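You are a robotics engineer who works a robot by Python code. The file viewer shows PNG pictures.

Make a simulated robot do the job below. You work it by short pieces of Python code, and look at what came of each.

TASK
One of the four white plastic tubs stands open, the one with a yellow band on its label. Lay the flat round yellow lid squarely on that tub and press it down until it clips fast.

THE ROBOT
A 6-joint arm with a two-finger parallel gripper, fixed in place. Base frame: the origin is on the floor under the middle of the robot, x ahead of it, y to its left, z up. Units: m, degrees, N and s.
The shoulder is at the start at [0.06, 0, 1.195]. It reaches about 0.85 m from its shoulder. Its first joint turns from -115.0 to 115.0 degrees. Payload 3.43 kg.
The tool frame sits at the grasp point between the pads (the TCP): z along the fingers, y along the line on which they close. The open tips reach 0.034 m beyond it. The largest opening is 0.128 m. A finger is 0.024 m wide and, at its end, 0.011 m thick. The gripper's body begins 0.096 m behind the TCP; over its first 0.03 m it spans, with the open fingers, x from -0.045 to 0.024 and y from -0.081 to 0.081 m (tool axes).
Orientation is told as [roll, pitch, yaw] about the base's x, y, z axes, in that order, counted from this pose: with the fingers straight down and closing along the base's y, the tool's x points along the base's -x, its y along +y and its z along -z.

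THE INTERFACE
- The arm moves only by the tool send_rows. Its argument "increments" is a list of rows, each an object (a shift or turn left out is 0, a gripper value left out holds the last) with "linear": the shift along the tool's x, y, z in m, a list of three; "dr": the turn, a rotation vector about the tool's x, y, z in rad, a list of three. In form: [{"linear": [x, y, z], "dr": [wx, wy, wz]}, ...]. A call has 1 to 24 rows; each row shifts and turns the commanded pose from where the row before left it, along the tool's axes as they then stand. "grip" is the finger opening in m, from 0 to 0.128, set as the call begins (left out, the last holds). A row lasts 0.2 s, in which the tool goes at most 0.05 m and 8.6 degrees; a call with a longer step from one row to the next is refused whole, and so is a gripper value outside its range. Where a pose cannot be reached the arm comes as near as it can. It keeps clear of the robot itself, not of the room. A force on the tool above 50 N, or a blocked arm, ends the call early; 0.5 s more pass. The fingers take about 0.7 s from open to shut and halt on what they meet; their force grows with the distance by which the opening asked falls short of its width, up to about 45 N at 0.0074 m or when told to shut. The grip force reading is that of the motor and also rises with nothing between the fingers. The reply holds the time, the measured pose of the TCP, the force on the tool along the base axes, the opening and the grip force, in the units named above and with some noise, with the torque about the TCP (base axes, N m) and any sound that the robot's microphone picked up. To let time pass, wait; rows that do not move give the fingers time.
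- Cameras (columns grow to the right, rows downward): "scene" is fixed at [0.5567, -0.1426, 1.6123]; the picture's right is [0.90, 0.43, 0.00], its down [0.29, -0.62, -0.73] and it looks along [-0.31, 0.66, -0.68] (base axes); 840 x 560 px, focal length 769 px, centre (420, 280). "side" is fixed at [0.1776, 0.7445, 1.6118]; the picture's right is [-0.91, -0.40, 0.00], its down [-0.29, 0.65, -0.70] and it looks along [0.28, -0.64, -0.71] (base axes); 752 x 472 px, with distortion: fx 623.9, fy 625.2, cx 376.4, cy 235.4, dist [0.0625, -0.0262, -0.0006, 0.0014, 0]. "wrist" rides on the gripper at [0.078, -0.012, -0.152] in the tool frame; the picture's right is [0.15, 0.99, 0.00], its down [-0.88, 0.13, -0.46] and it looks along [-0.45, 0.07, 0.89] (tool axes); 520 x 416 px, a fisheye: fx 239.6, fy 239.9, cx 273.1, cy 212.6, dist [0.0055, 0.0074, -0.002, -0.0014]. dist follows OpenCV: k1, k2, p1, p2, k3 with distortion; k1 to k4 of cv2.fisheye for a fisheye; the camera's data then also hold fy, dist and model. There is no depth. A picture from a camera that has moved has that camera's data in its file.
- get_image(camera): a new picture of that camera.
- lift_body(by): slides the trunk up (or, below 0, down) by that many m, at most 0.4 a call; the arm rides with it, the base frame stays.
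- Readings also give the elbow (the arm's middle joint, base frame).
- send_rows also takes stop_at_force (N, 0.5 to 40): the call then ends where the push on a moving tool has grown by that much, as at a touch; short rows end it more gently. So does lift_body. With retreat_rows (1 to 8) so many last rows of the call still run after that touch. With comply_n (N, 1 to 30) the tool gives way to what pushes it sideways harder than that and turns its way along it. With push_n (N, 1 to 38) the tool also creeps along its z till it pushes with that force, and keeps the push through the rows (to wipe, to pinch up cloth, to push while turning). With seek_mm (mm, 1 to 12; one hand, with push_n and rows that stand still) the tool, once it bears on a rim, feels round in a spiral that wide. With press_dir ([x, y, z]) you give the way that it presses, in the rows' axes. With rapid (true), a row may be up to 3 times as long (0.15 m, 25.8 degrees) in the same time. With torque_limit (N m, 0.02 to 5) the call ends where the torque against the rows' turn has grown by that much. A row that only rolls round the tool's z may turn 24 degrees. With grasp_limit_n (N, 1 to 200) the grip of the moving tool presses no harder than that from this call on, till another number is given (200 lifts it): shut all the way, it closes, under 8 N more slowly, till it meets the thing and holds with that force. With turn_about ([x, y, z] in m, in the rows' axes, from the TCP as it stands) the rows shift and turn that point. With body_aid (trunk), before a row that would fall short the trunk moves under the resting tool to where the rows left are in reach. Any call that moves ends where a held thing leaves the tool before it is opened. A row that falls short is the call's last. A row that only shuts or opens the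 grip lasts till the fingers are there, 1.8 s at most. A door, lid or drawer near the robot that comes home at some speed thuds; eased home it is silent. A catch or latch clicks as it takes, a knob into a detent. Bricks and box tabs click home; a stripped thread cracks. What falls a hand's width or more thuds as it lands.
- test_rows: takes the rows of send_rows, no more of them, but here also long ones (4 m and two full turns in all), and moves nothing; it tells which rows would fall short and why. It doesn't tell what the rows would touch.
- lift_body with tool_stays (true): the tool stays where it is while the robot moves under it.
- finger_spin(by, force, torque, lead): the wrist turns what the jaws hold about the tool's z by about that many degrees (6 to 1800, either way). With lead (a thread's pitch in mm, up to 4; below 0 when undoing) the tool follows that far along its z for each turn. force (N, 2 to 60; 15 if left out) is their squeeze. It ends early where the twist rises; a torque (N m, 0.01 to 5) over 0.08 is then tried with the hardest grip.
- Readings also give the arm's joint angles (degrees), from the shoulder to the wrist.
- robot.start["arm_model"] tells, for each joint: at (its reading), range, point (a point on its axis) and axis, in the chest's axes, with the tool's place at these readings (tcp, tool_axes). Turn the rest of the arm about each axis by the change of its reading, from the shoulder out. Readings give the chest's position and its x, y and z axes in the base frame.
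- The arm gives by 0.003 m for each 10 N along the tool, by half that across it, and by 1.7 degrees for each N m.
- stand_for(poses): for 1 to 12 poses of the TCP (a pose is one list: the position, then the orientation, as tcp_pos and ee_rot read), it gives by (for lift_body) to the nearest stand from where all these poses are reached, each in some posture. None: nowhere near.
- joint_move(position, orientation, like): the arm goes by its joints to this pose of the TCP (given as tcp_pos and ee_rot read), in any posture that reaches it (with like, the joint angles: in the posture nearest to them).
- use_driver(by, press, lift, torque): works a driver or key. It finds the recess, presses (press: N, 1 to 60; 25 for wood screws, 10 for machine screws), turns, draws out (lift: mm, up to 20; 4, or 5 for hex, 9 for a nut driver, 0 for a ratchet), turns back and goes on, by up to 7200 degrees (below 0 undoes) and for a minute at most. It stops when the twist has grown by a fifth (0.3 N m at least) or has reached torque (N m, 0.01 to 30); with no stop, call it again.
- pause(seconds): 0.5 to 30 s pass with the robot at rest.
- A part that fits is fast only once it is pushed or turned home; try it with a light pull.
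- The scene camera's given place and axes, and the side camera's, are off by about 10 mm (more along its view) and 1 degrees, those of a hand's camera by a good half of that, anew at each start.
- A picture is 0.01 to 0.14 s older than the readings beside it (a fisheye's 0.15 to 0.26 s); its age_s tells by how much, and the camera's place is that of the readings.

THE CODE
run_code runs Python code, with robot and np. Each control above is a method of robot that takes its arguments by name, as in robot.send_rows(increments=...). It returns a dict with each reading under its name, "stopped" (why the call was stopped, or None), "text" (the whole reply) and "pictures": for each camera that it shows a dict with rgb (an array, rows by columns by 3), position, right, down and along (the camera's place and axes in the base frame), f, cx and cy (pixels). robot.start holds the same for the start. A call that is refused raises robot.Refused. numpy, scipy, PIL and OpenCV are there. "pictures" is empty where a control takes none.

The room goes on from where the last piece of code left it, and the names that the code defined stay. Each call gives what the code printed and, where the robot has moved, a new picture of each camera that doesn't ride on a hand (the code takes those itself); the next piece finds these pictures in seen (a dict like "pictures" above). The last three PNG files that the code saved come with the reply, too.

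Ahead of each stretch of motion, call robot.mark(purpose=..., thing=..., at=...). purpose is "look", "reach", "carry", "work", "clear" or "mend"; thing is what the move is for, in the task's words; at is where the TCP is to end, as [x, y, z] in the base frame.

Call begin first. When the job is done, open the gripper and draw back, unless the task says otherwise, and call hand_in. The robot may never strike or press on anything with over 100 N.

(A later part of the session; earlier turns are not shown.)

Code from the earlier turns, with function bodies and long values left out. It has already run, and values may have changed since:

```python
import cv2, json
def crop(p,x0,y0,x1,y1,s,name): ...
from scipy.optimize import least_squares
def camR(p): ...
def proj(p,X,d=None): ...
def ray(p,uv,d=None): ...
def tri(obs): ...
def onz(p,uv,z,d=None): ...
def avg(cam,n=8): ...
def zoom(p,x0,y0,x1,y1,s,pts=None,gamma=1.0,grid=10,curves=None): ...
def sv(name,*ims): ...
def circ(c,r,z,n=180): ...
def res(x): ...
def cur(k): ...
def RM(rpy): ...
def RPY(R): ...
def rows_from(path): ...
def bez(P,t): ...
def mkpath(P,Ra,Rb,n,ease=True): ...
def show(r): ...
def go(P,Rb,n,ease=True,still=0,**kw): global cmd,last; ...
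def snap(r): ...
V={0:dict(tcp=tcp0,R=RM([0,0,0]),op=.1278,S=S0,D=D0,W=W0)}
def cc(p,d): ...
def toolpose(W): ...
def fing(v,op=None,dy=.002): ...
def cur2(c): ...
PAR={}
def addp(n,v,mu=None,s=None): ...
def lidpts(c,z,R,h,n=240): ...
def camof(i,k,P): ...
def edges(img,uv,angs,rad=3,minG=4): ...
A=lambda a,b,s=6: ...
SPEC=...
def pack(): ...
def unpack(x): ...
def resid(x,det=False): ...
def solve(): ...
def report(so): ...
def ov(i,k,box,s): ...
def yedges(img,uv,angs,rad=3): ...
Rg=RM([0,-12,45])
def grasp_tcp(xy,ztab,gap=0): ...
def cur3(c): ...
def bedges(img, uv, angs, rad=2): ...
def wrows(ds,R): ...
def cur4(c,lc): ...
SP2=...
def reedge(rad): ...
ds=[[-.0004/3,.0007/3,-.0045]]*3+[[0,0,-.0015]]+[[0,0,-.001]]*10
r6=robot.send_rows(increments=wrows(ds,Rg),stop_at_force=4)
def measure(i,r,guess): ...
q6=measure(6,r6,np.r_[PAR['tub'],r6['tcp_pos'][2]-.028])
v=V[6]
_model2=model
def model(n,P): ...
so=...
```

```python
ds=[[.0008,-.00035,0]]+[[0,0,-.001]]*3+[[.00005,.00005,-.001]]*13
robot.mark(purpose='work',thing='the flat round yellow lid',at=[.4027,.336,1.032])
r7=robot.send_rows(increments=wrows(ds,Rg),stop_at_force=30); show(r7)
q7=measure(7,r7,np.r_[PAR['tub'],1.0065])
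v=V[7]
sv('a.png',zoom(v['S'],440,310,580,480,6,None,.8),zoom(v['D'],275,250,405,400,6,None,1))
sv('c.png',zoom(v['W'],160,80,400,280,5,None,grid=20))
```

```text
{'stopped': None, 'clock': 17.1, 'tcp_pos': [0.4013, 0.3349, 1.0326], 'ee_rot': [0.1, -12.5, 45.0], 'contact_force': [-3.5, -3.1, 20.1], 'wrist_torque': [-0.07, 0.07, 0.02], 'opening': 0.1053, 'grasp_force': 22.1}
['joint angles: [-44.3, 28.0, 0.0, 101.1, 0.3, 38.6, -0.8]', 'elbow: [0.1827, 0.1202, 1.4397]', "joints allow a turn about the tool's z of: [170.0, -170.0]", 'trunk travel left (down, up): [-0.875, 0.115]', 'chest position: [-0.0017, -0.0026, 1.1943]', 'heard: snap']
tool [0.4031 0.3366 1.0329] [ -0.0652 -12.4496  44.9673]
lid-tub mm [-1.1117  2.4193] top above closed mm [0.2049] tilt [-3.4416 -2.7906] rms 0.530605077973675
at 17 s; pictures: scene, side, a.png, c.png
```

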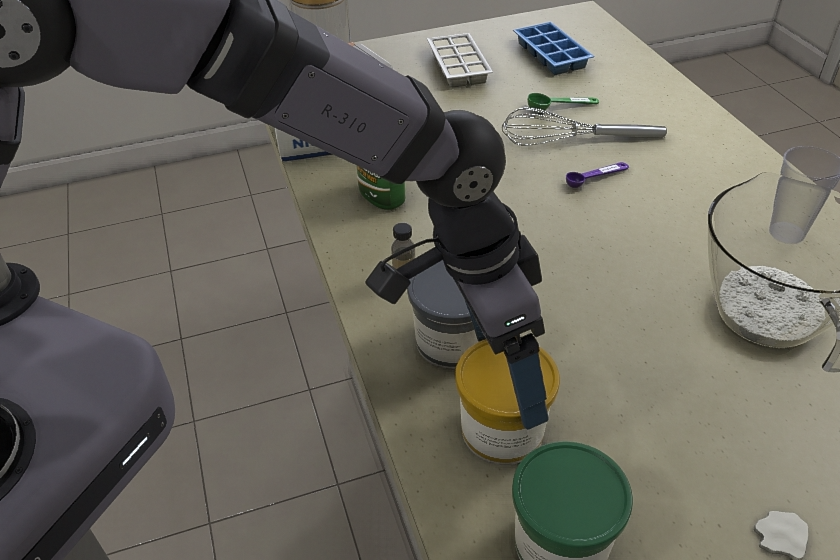

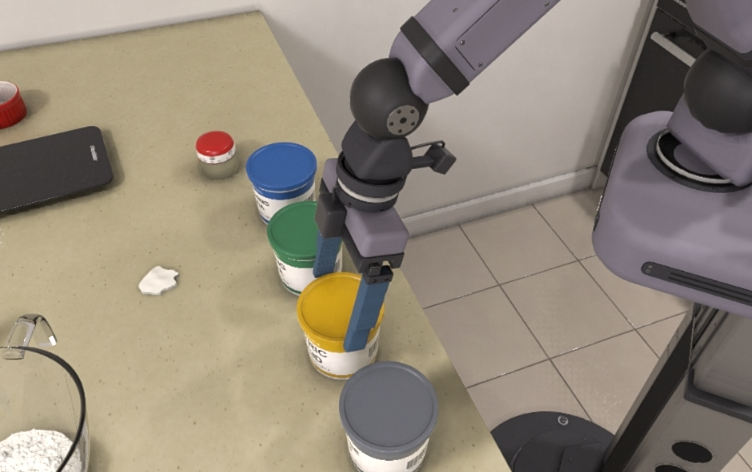

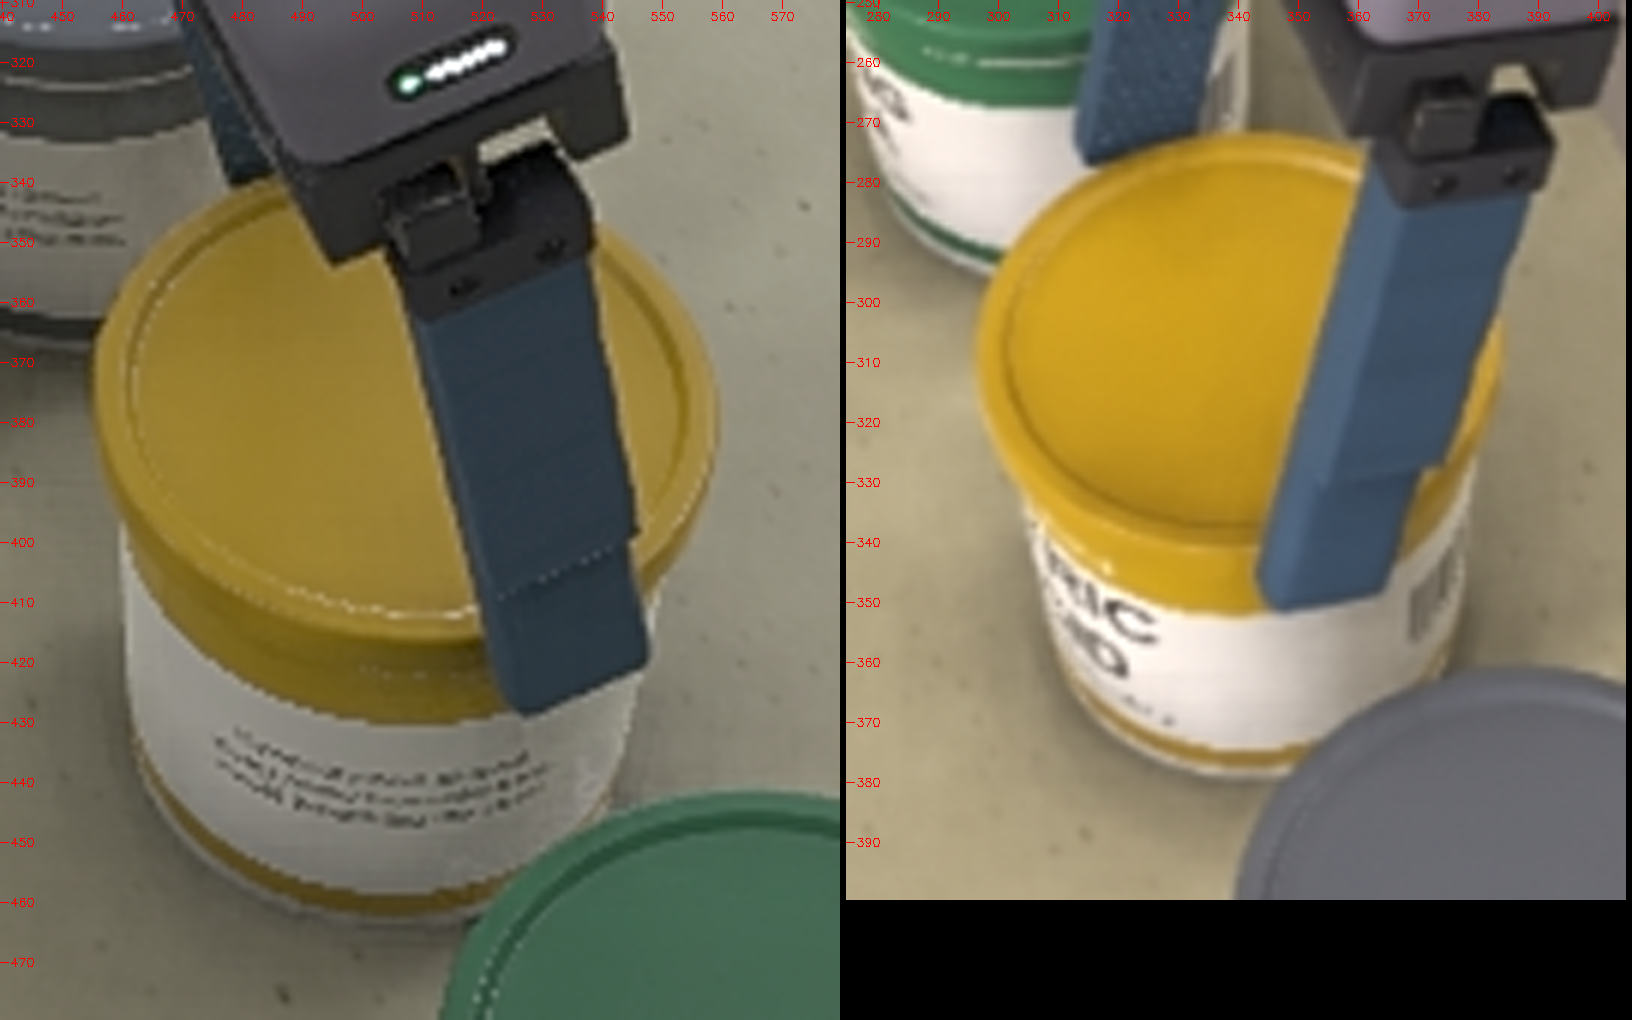

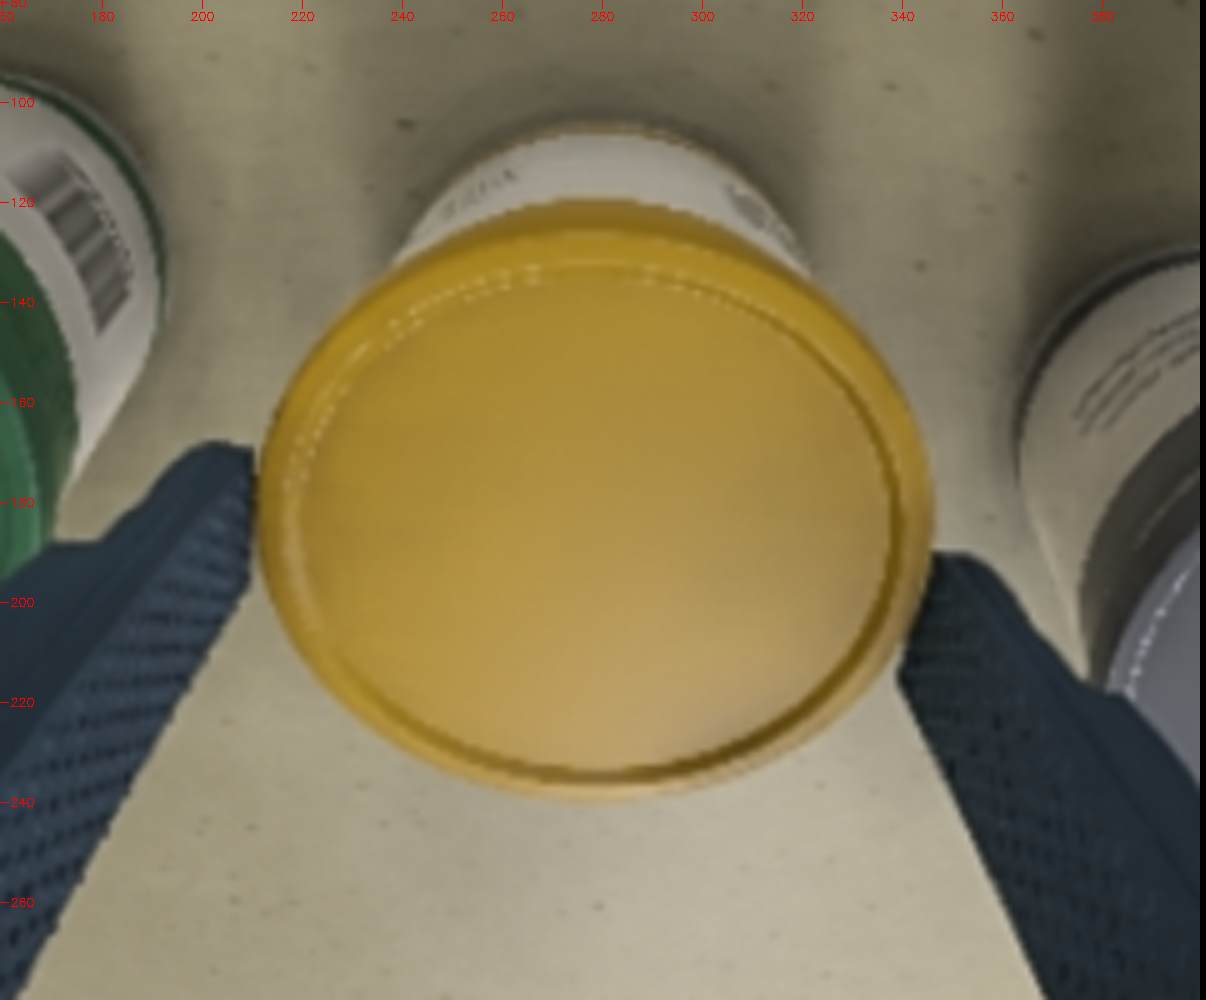

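```python
ds=[[-.00015,-.00015,.0025]]*4+[[0,0,.001]]*3+[[0,0,0]]*4
robot.mark(purpose='work',thing='the flat round yellow lid',at=[.4027,.336,1.035])
r8=robot.send_rows(increments=wrows(ds,Rg)); show(r8)
def measure2(i,guess,sp):
    v=V[i]; n='lid%d'%i; P=dict(PAR); P[n]=np.r_[guess,0,0]; P['tub']=PAR['tub'].copy()
    for rad in (3,2,1.5):
        E_={k:bedges(v[k]['f32'],proj(camof(i,k,P),model(n,P)),a,rad) for k,a in sp.items()}
        def f(q):
            P[n]=q; return np.concatenate([((proj(camof(i,k,P),model(n,P))@e[:,2:].T).max(0)-(e[:,:2]*e[:,2:]).sum(1)) for k,e in E_.items()]+[q[3:]*10])
        s=least_squares(f,P[n],x_scale=.003,loss='soft_l1',f_scale=.5); P[n]=s.x
    q=P[n]; print(i,'lid-tub mm',(q[:2]-PAR['tub'])*1e3,'top above closed mm',(q[2]-PAR['zcl'])*1e3,'tilt',np.degrees(q[3:]),'rms',np.sqrt((s.fun**2).mean()))
    b=np.r_[PAR['tub'],PAR['band'][1]]
    for rad in (3,2):
        E2={k:bedges(v[k]['f32'],proj(camof(i,k,P),circ(b,PAR['band'][0],b[2],240)),a,rad) for k,a in (('S',A(75,150,5)),('D',A(90,140,5)))}
        g=lambda b: np.concatenate([((proj(camof(i,k,P),circ(b,PAR['band'][0],b[2],240))@e[:,2:].T).max(0)-(e[:,:2]*e[:,2:]).sum(1)) for k,e in E2.items()])
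        b=least_squares(g,b,x_scale=.003).x
    print('   tub shift mm',(b-np.r_[PAR['tub'],PAR['band'][1]])*1e3)
    return q
V[8]=snap(r8)
sp={'S':A(170,235,5)+A(320,380,5),'D':A(165,235,5)+A(262,285,5)+A(350,372,5)}
measure2(7,np.r_[PAR['tub'],1.0045],sp); measure2(8,np.r_[PAR['tub'],1.006],sp)
v=V[8]
sv('a.png',zoom(v['S'],440,310,580,480,6,None,.8),zoom(v['D'],275,250,405,400,6,None,1))
```

```text
{'stopped': None, 'clock': 19.4, 'tcp_pos': [0.4024, 0.336, 1.0359], 'ee_rot': [0.0, -12.0, 45.1], 'contact_force': [0.3, 0.1, -1.2], 'wrist_torque': [-0.03, -0.04, -0.01], 'opening': 0.1053, 'grasp_force': 21.1}
['mean force: [-0.17, -0.01, -1.58]', 'joint angles: [-44.4, 27.6, 0.0, 101.0, 0.2, 39.5, -0.7]', 'elbow: [0.1823, 0.119, 1.4393]', "joints allow a turn about the tool's z of: [170.0, -170.0]", 'trunk travel left (down, up): [-0.875, 0.115]', 'chest position: [0.0001, -0.0003, 1.1952]']
7 lid-tub mm [0.0253 0.4126] top above closed mm [0.4995] tilt [ 0.1204 -0.1881] rms 0.2726685151383966
   tub shift mm [ 0.2378  0.1536 -0.0819]
8 lid-tub mm [0.0513 0.7247] top above closed mm [2.5465] tilt [0.2672 0.0135] rms 0.28006782333595326
   tub shift mm [0.2069 0.7151 1.8087]
at 19 s; pictures: scene, side, a.png
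```

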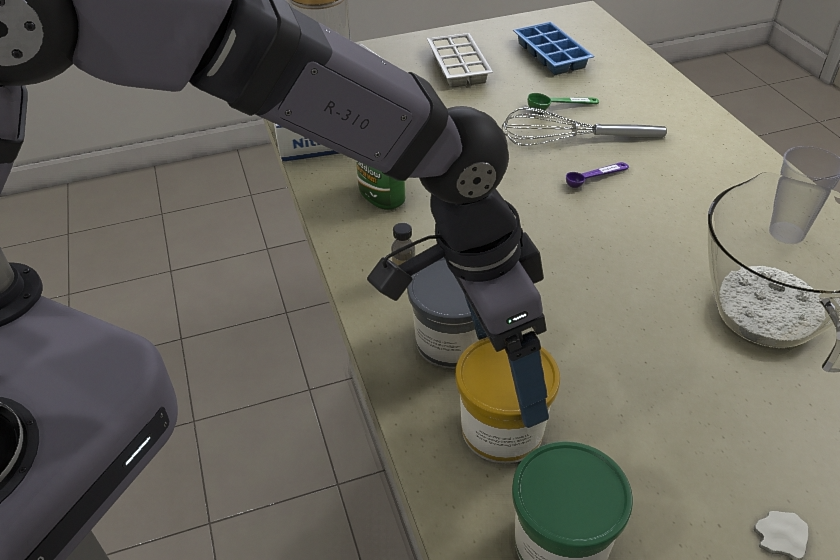

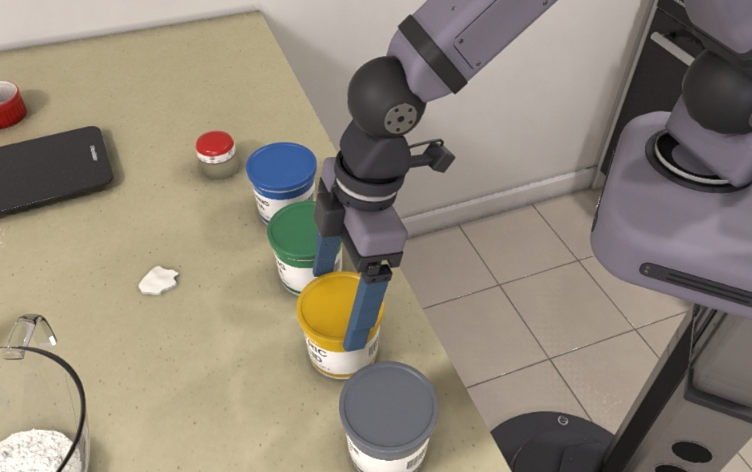

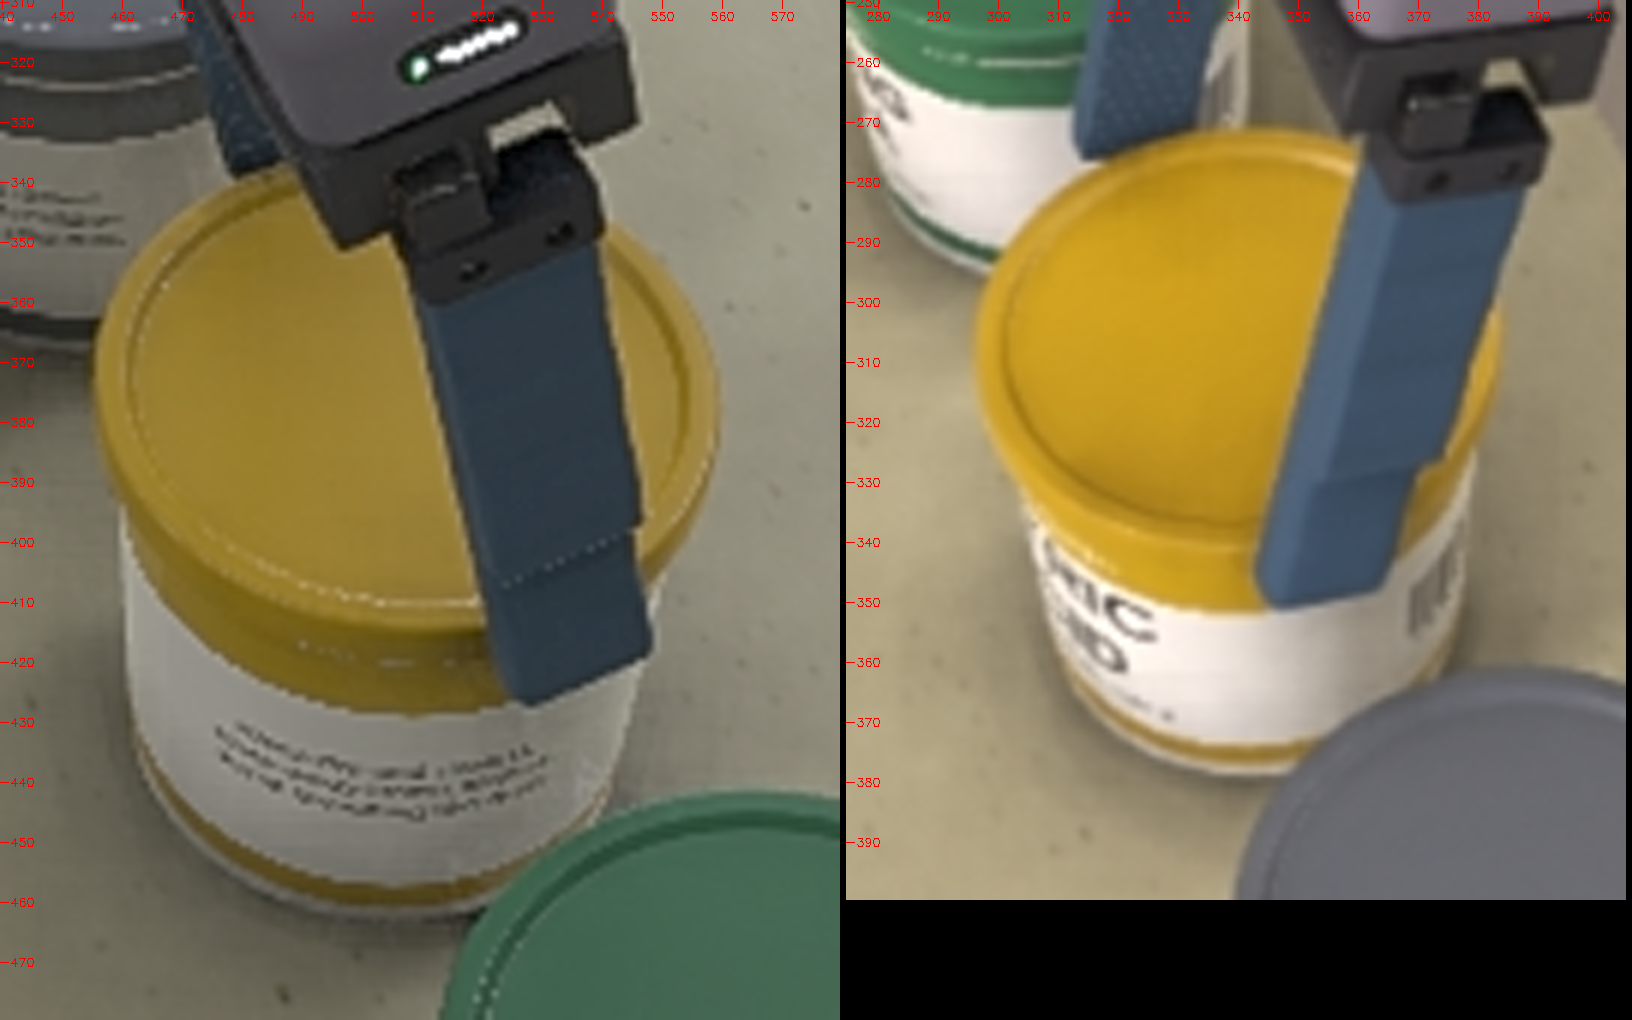

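```python
robot.mark(purpose='carry',thing='the tub with the yellow lid',at=[.4024,.336,1.0325])
r9=robot.send_rows(increments=wrows([[0,0,-.0017]]*2,Rg)); show(r9)
assert r9['contact_force'][2]>-1.0 or r9['tcp_pos'][2]<1.034
robot.mark(purpose='clear',thing='the flat round yellow lid',at=[.365,.300,1.18])
cmd=(np.array([.4024,.336,1.0325]),Rg)
path=mkpath([cmd[0],[.4024,.336,1.10],[.395,.329,1.15],[.365,.300,1.18]],Rg,Rg,7)
rows=[{'linear':[0,0,0]}]*3+rows_from(path)
r10=robot.send_rows(increments=rows,grip=.122); show(r10)
V[10]=snap(r10); v=V[10]
measure2(10,np.r_[PAR['tub'],1.0045],{'S':A(170,380,5),'D':A(165,372,5)})
sv('a.png',zoom(v['S'],390,240,660,560,4,None,.8,grid=0),zoom(v['D'],230,130,450,472,4,None,1,grid=0))
sv('c.png',zoom(v['W'],0,0,520,330,3,None,grid=0))
```

```text
{'stopped': None, 'clock': 20.3, 'tcp_pos': [0.4022, 0.3343, 1.0336], 'ee_rot': [0.0, -12.1, 45.1], 'contact_force': [1.0, 0.8, 2.4], 'wrist_torque': [0.04, -0.06, 0.0], 'opening': 0.1053, 'grasp_force': 21.8}
['joint angles: [-44.4, 27.6, 0.0, 101.4, 0.2, 38.9, -0.7]', 'elbow: [0.1812, 0.1169, 1.4435]', "joints allow a turn about the tool's z of: [170.0, -170.0]", 'trunk travel left (down, up): [-0.875, 0.115]', 'chest position: [0.0, -0.0005, 1.1953]']
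{'stopped': None, 'clock': 23.1, 'tcp_pos': [0.3635, 0.2992, 1.181], 'ee_rot': [0.0, -12.1, 45.1], 'contact_force': [0.0, -0.1, -0.1], 'wrist_torque': [0.02, 0.0, -0.03], 'opening': 0.1213, 'grasp_force': 0.1}
['joint angles: [-44.5, 7.8, 0.0, 99.8, 0.1, 60.3, -0.5]', 'elbow: [0.1127, 0.0529, 1.4879]', "joints allow a turn about the tool's z of: [170.0, -170.0]", 'trunk travel left (down, up): [-0.875, 0.115]', 'chest position: [0.0002, -0.0002, 1.1952]']
10 lid-tub mm [-0.2378  1.1302] top above closed mm [0.2484] tilt [-1.2374 -0.7669] rms 0.25043351729101654
   tub shift mm [ 0.1791  0.1903 -0.0782]
at 23 s; pictures: scene, side, a.png, c.png
```

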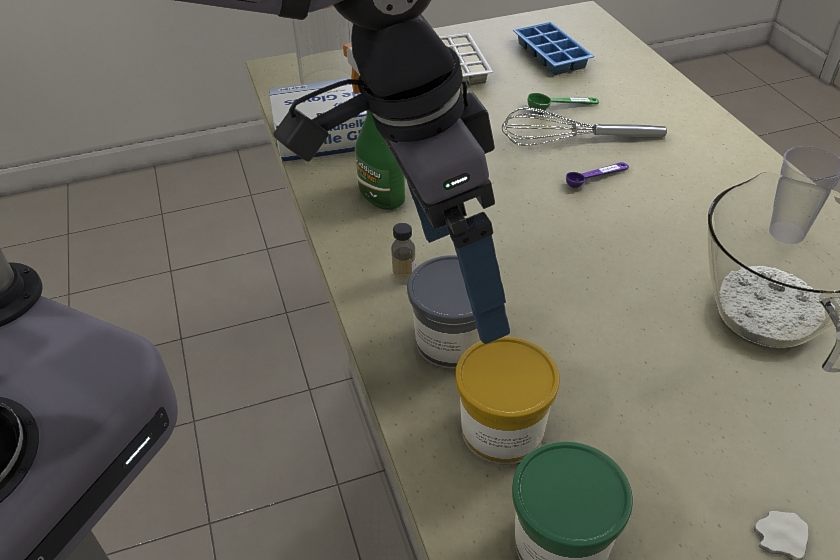

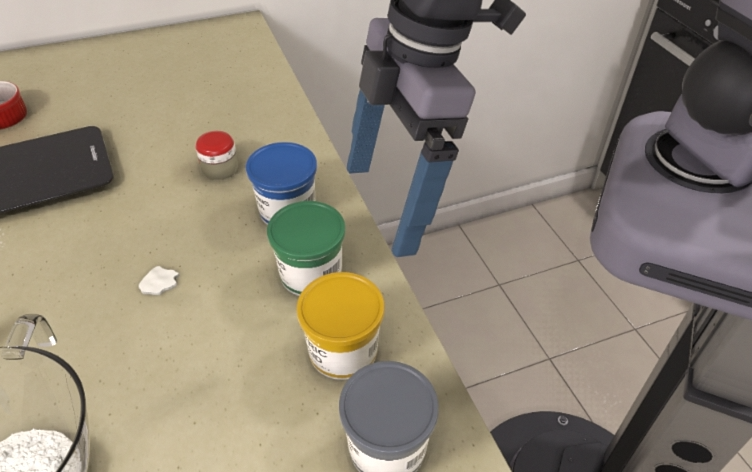

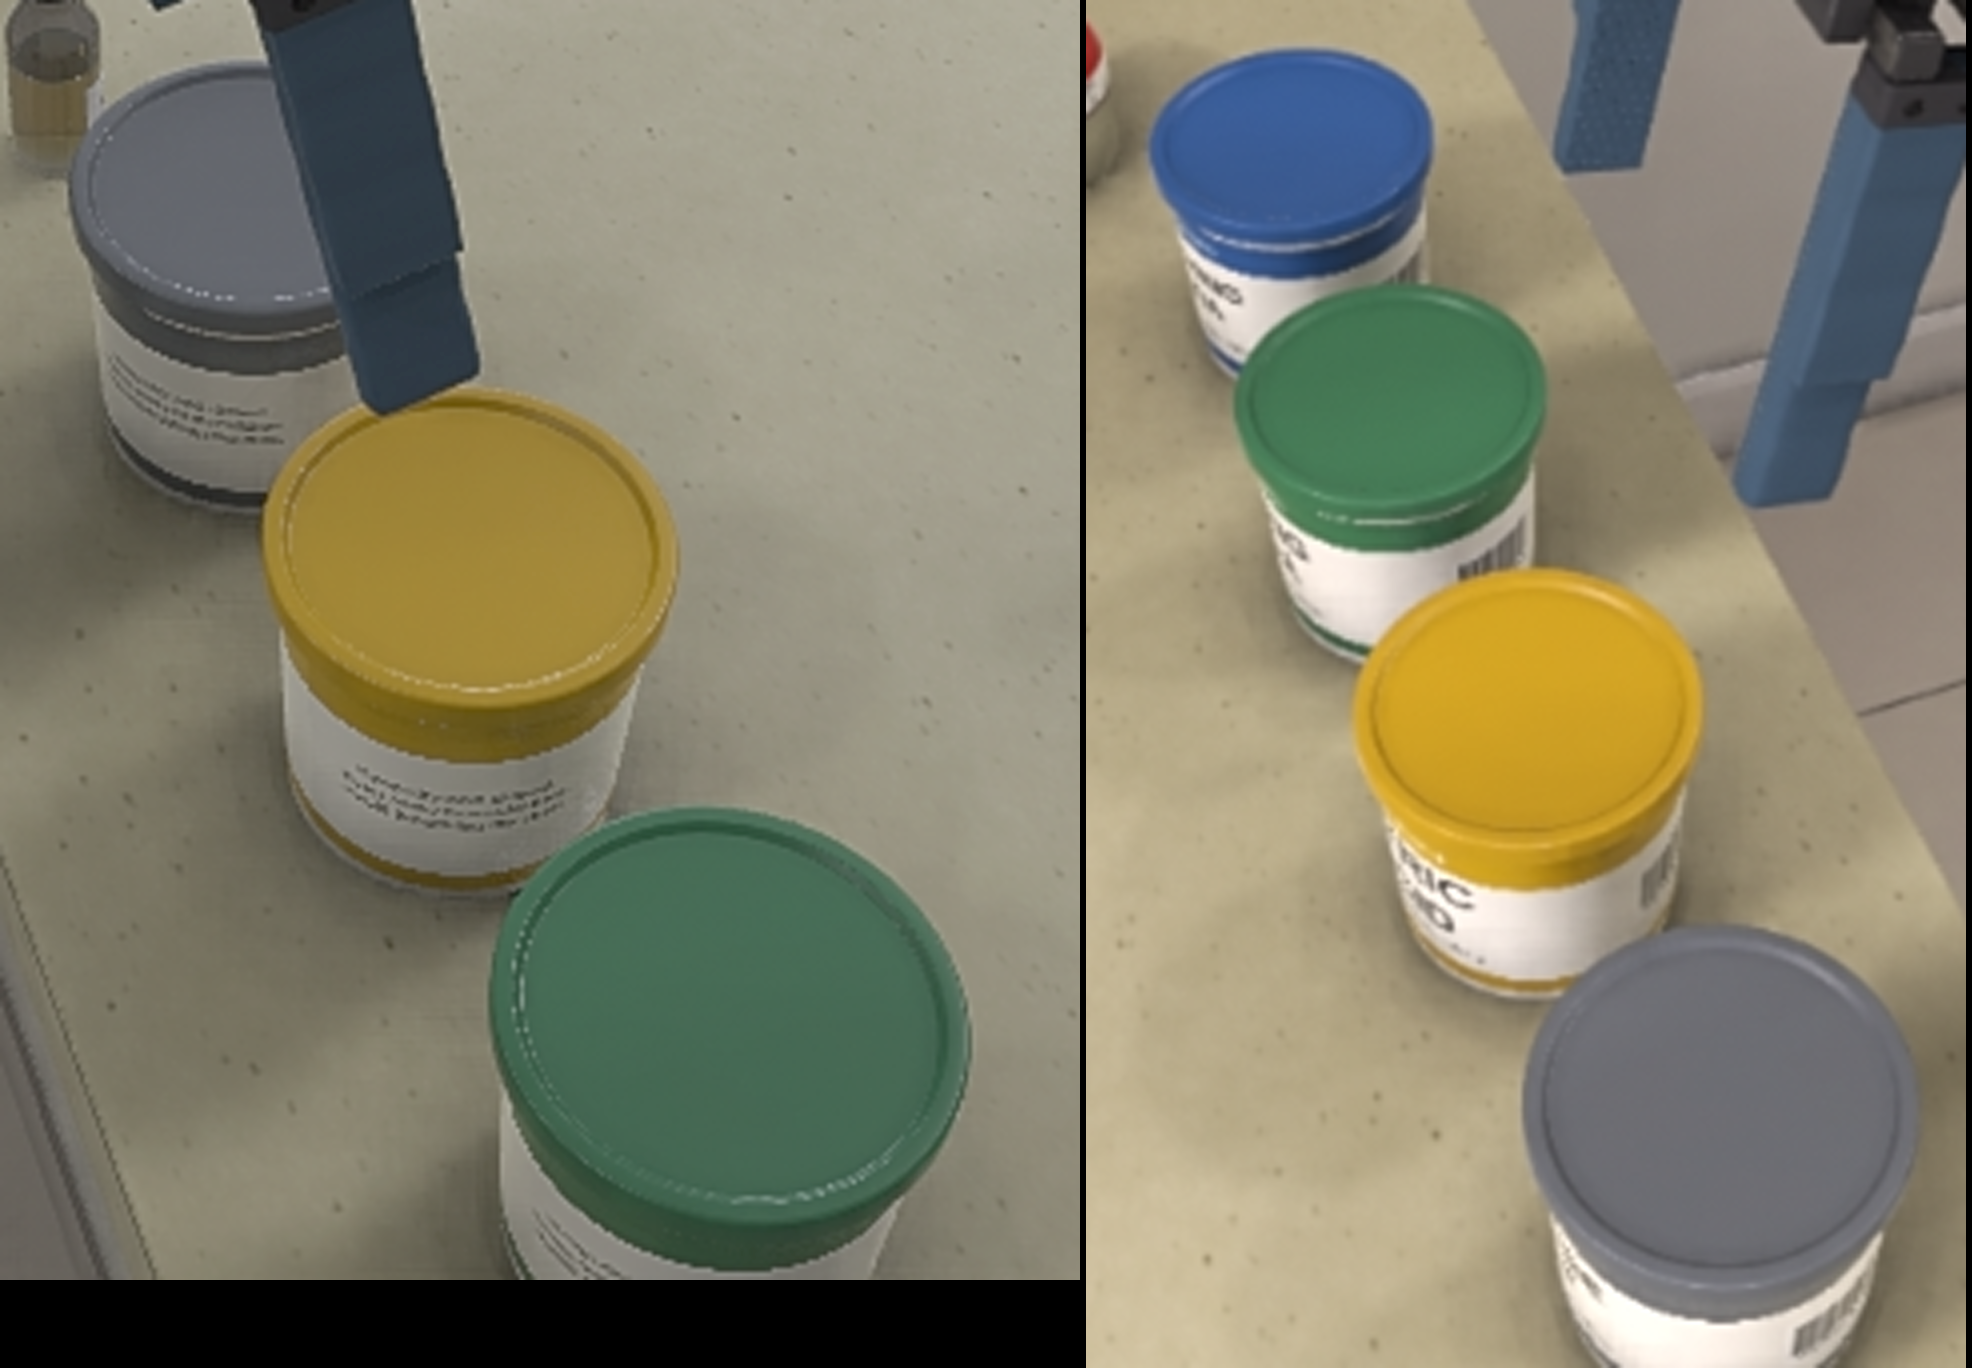

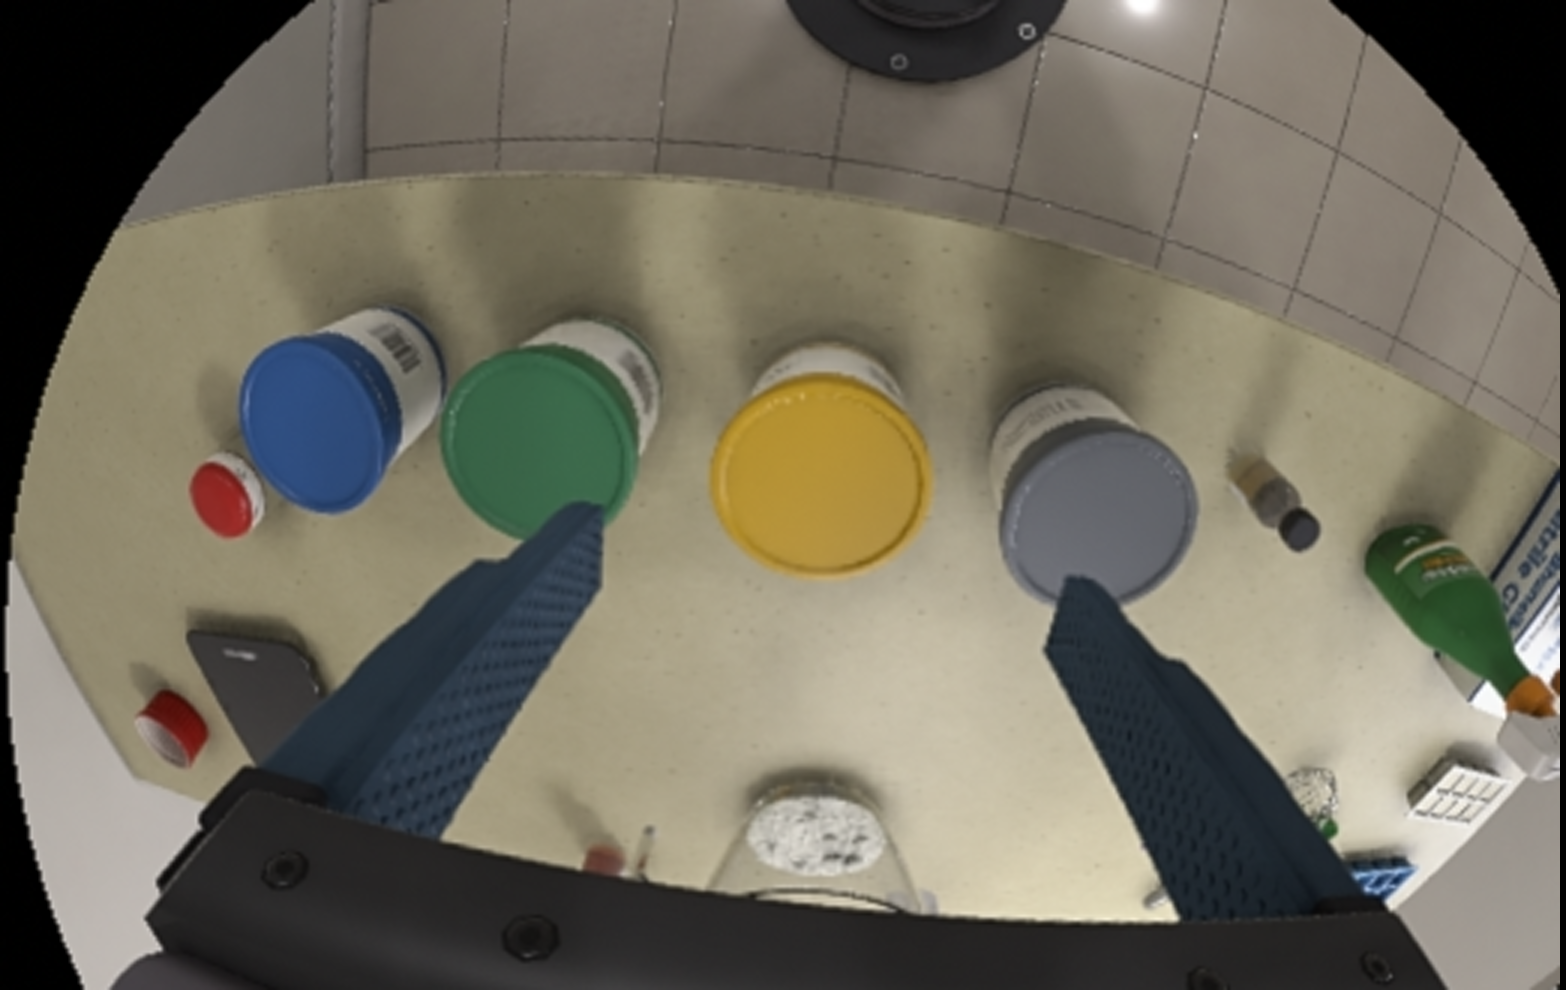

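```python
measure2(10,np.r_[PAR['tub'],1.0045],sp); measure2(7,np.r_[PAR['tub'],1.0045],sp)
for k,box in (('S',(450,360,500,425)),('S',(548,355,565,400)),('D',(292,285,340,350))):
    a=V[7][k]['f32'][box[1]:box[3],box[0]:box[2]].mean(2); b=V[10][k]['f32'][box[1]:box[3],box[0]:box[2]].mean(2)
    M=np.eye(2,3,dtype=np.float32); cv2.findTransformECC(a,b,M,cv2.MOTION_TRANSLATION); print(k,box,'shift px since pressed home',M[:,2])
```

```text
10 lid-tub mm [-0.0112  0.6   ] top above closed mm [0.5568] tilt [-0.2402 -0.1685] rms 0.2203650982053188
   tub shift mm [ 0.1791  0.1903 -0.0782]
7 lid-tub mm [0.0253 0.4126] top above closed mm [0.4995] tilt [ 0.1204 -0.1881] rms 0.2726685151383966
   tub shift mm [ 0.2378  0.1536 -0.0819]
S (450, 360, 500, 425) shift px since pressed home [-0.0157  0.0399]
S (548, 355, 565, 400) shift px since pressed home [-0.0511  0.0794]
D (292, 285, 340, 350) shift px since pressed home [-0.0756 -0.1303]
at 23 s; pictures: none, as the robot has not moved
```

Request:
hand_in()

```text
Handed in.
```

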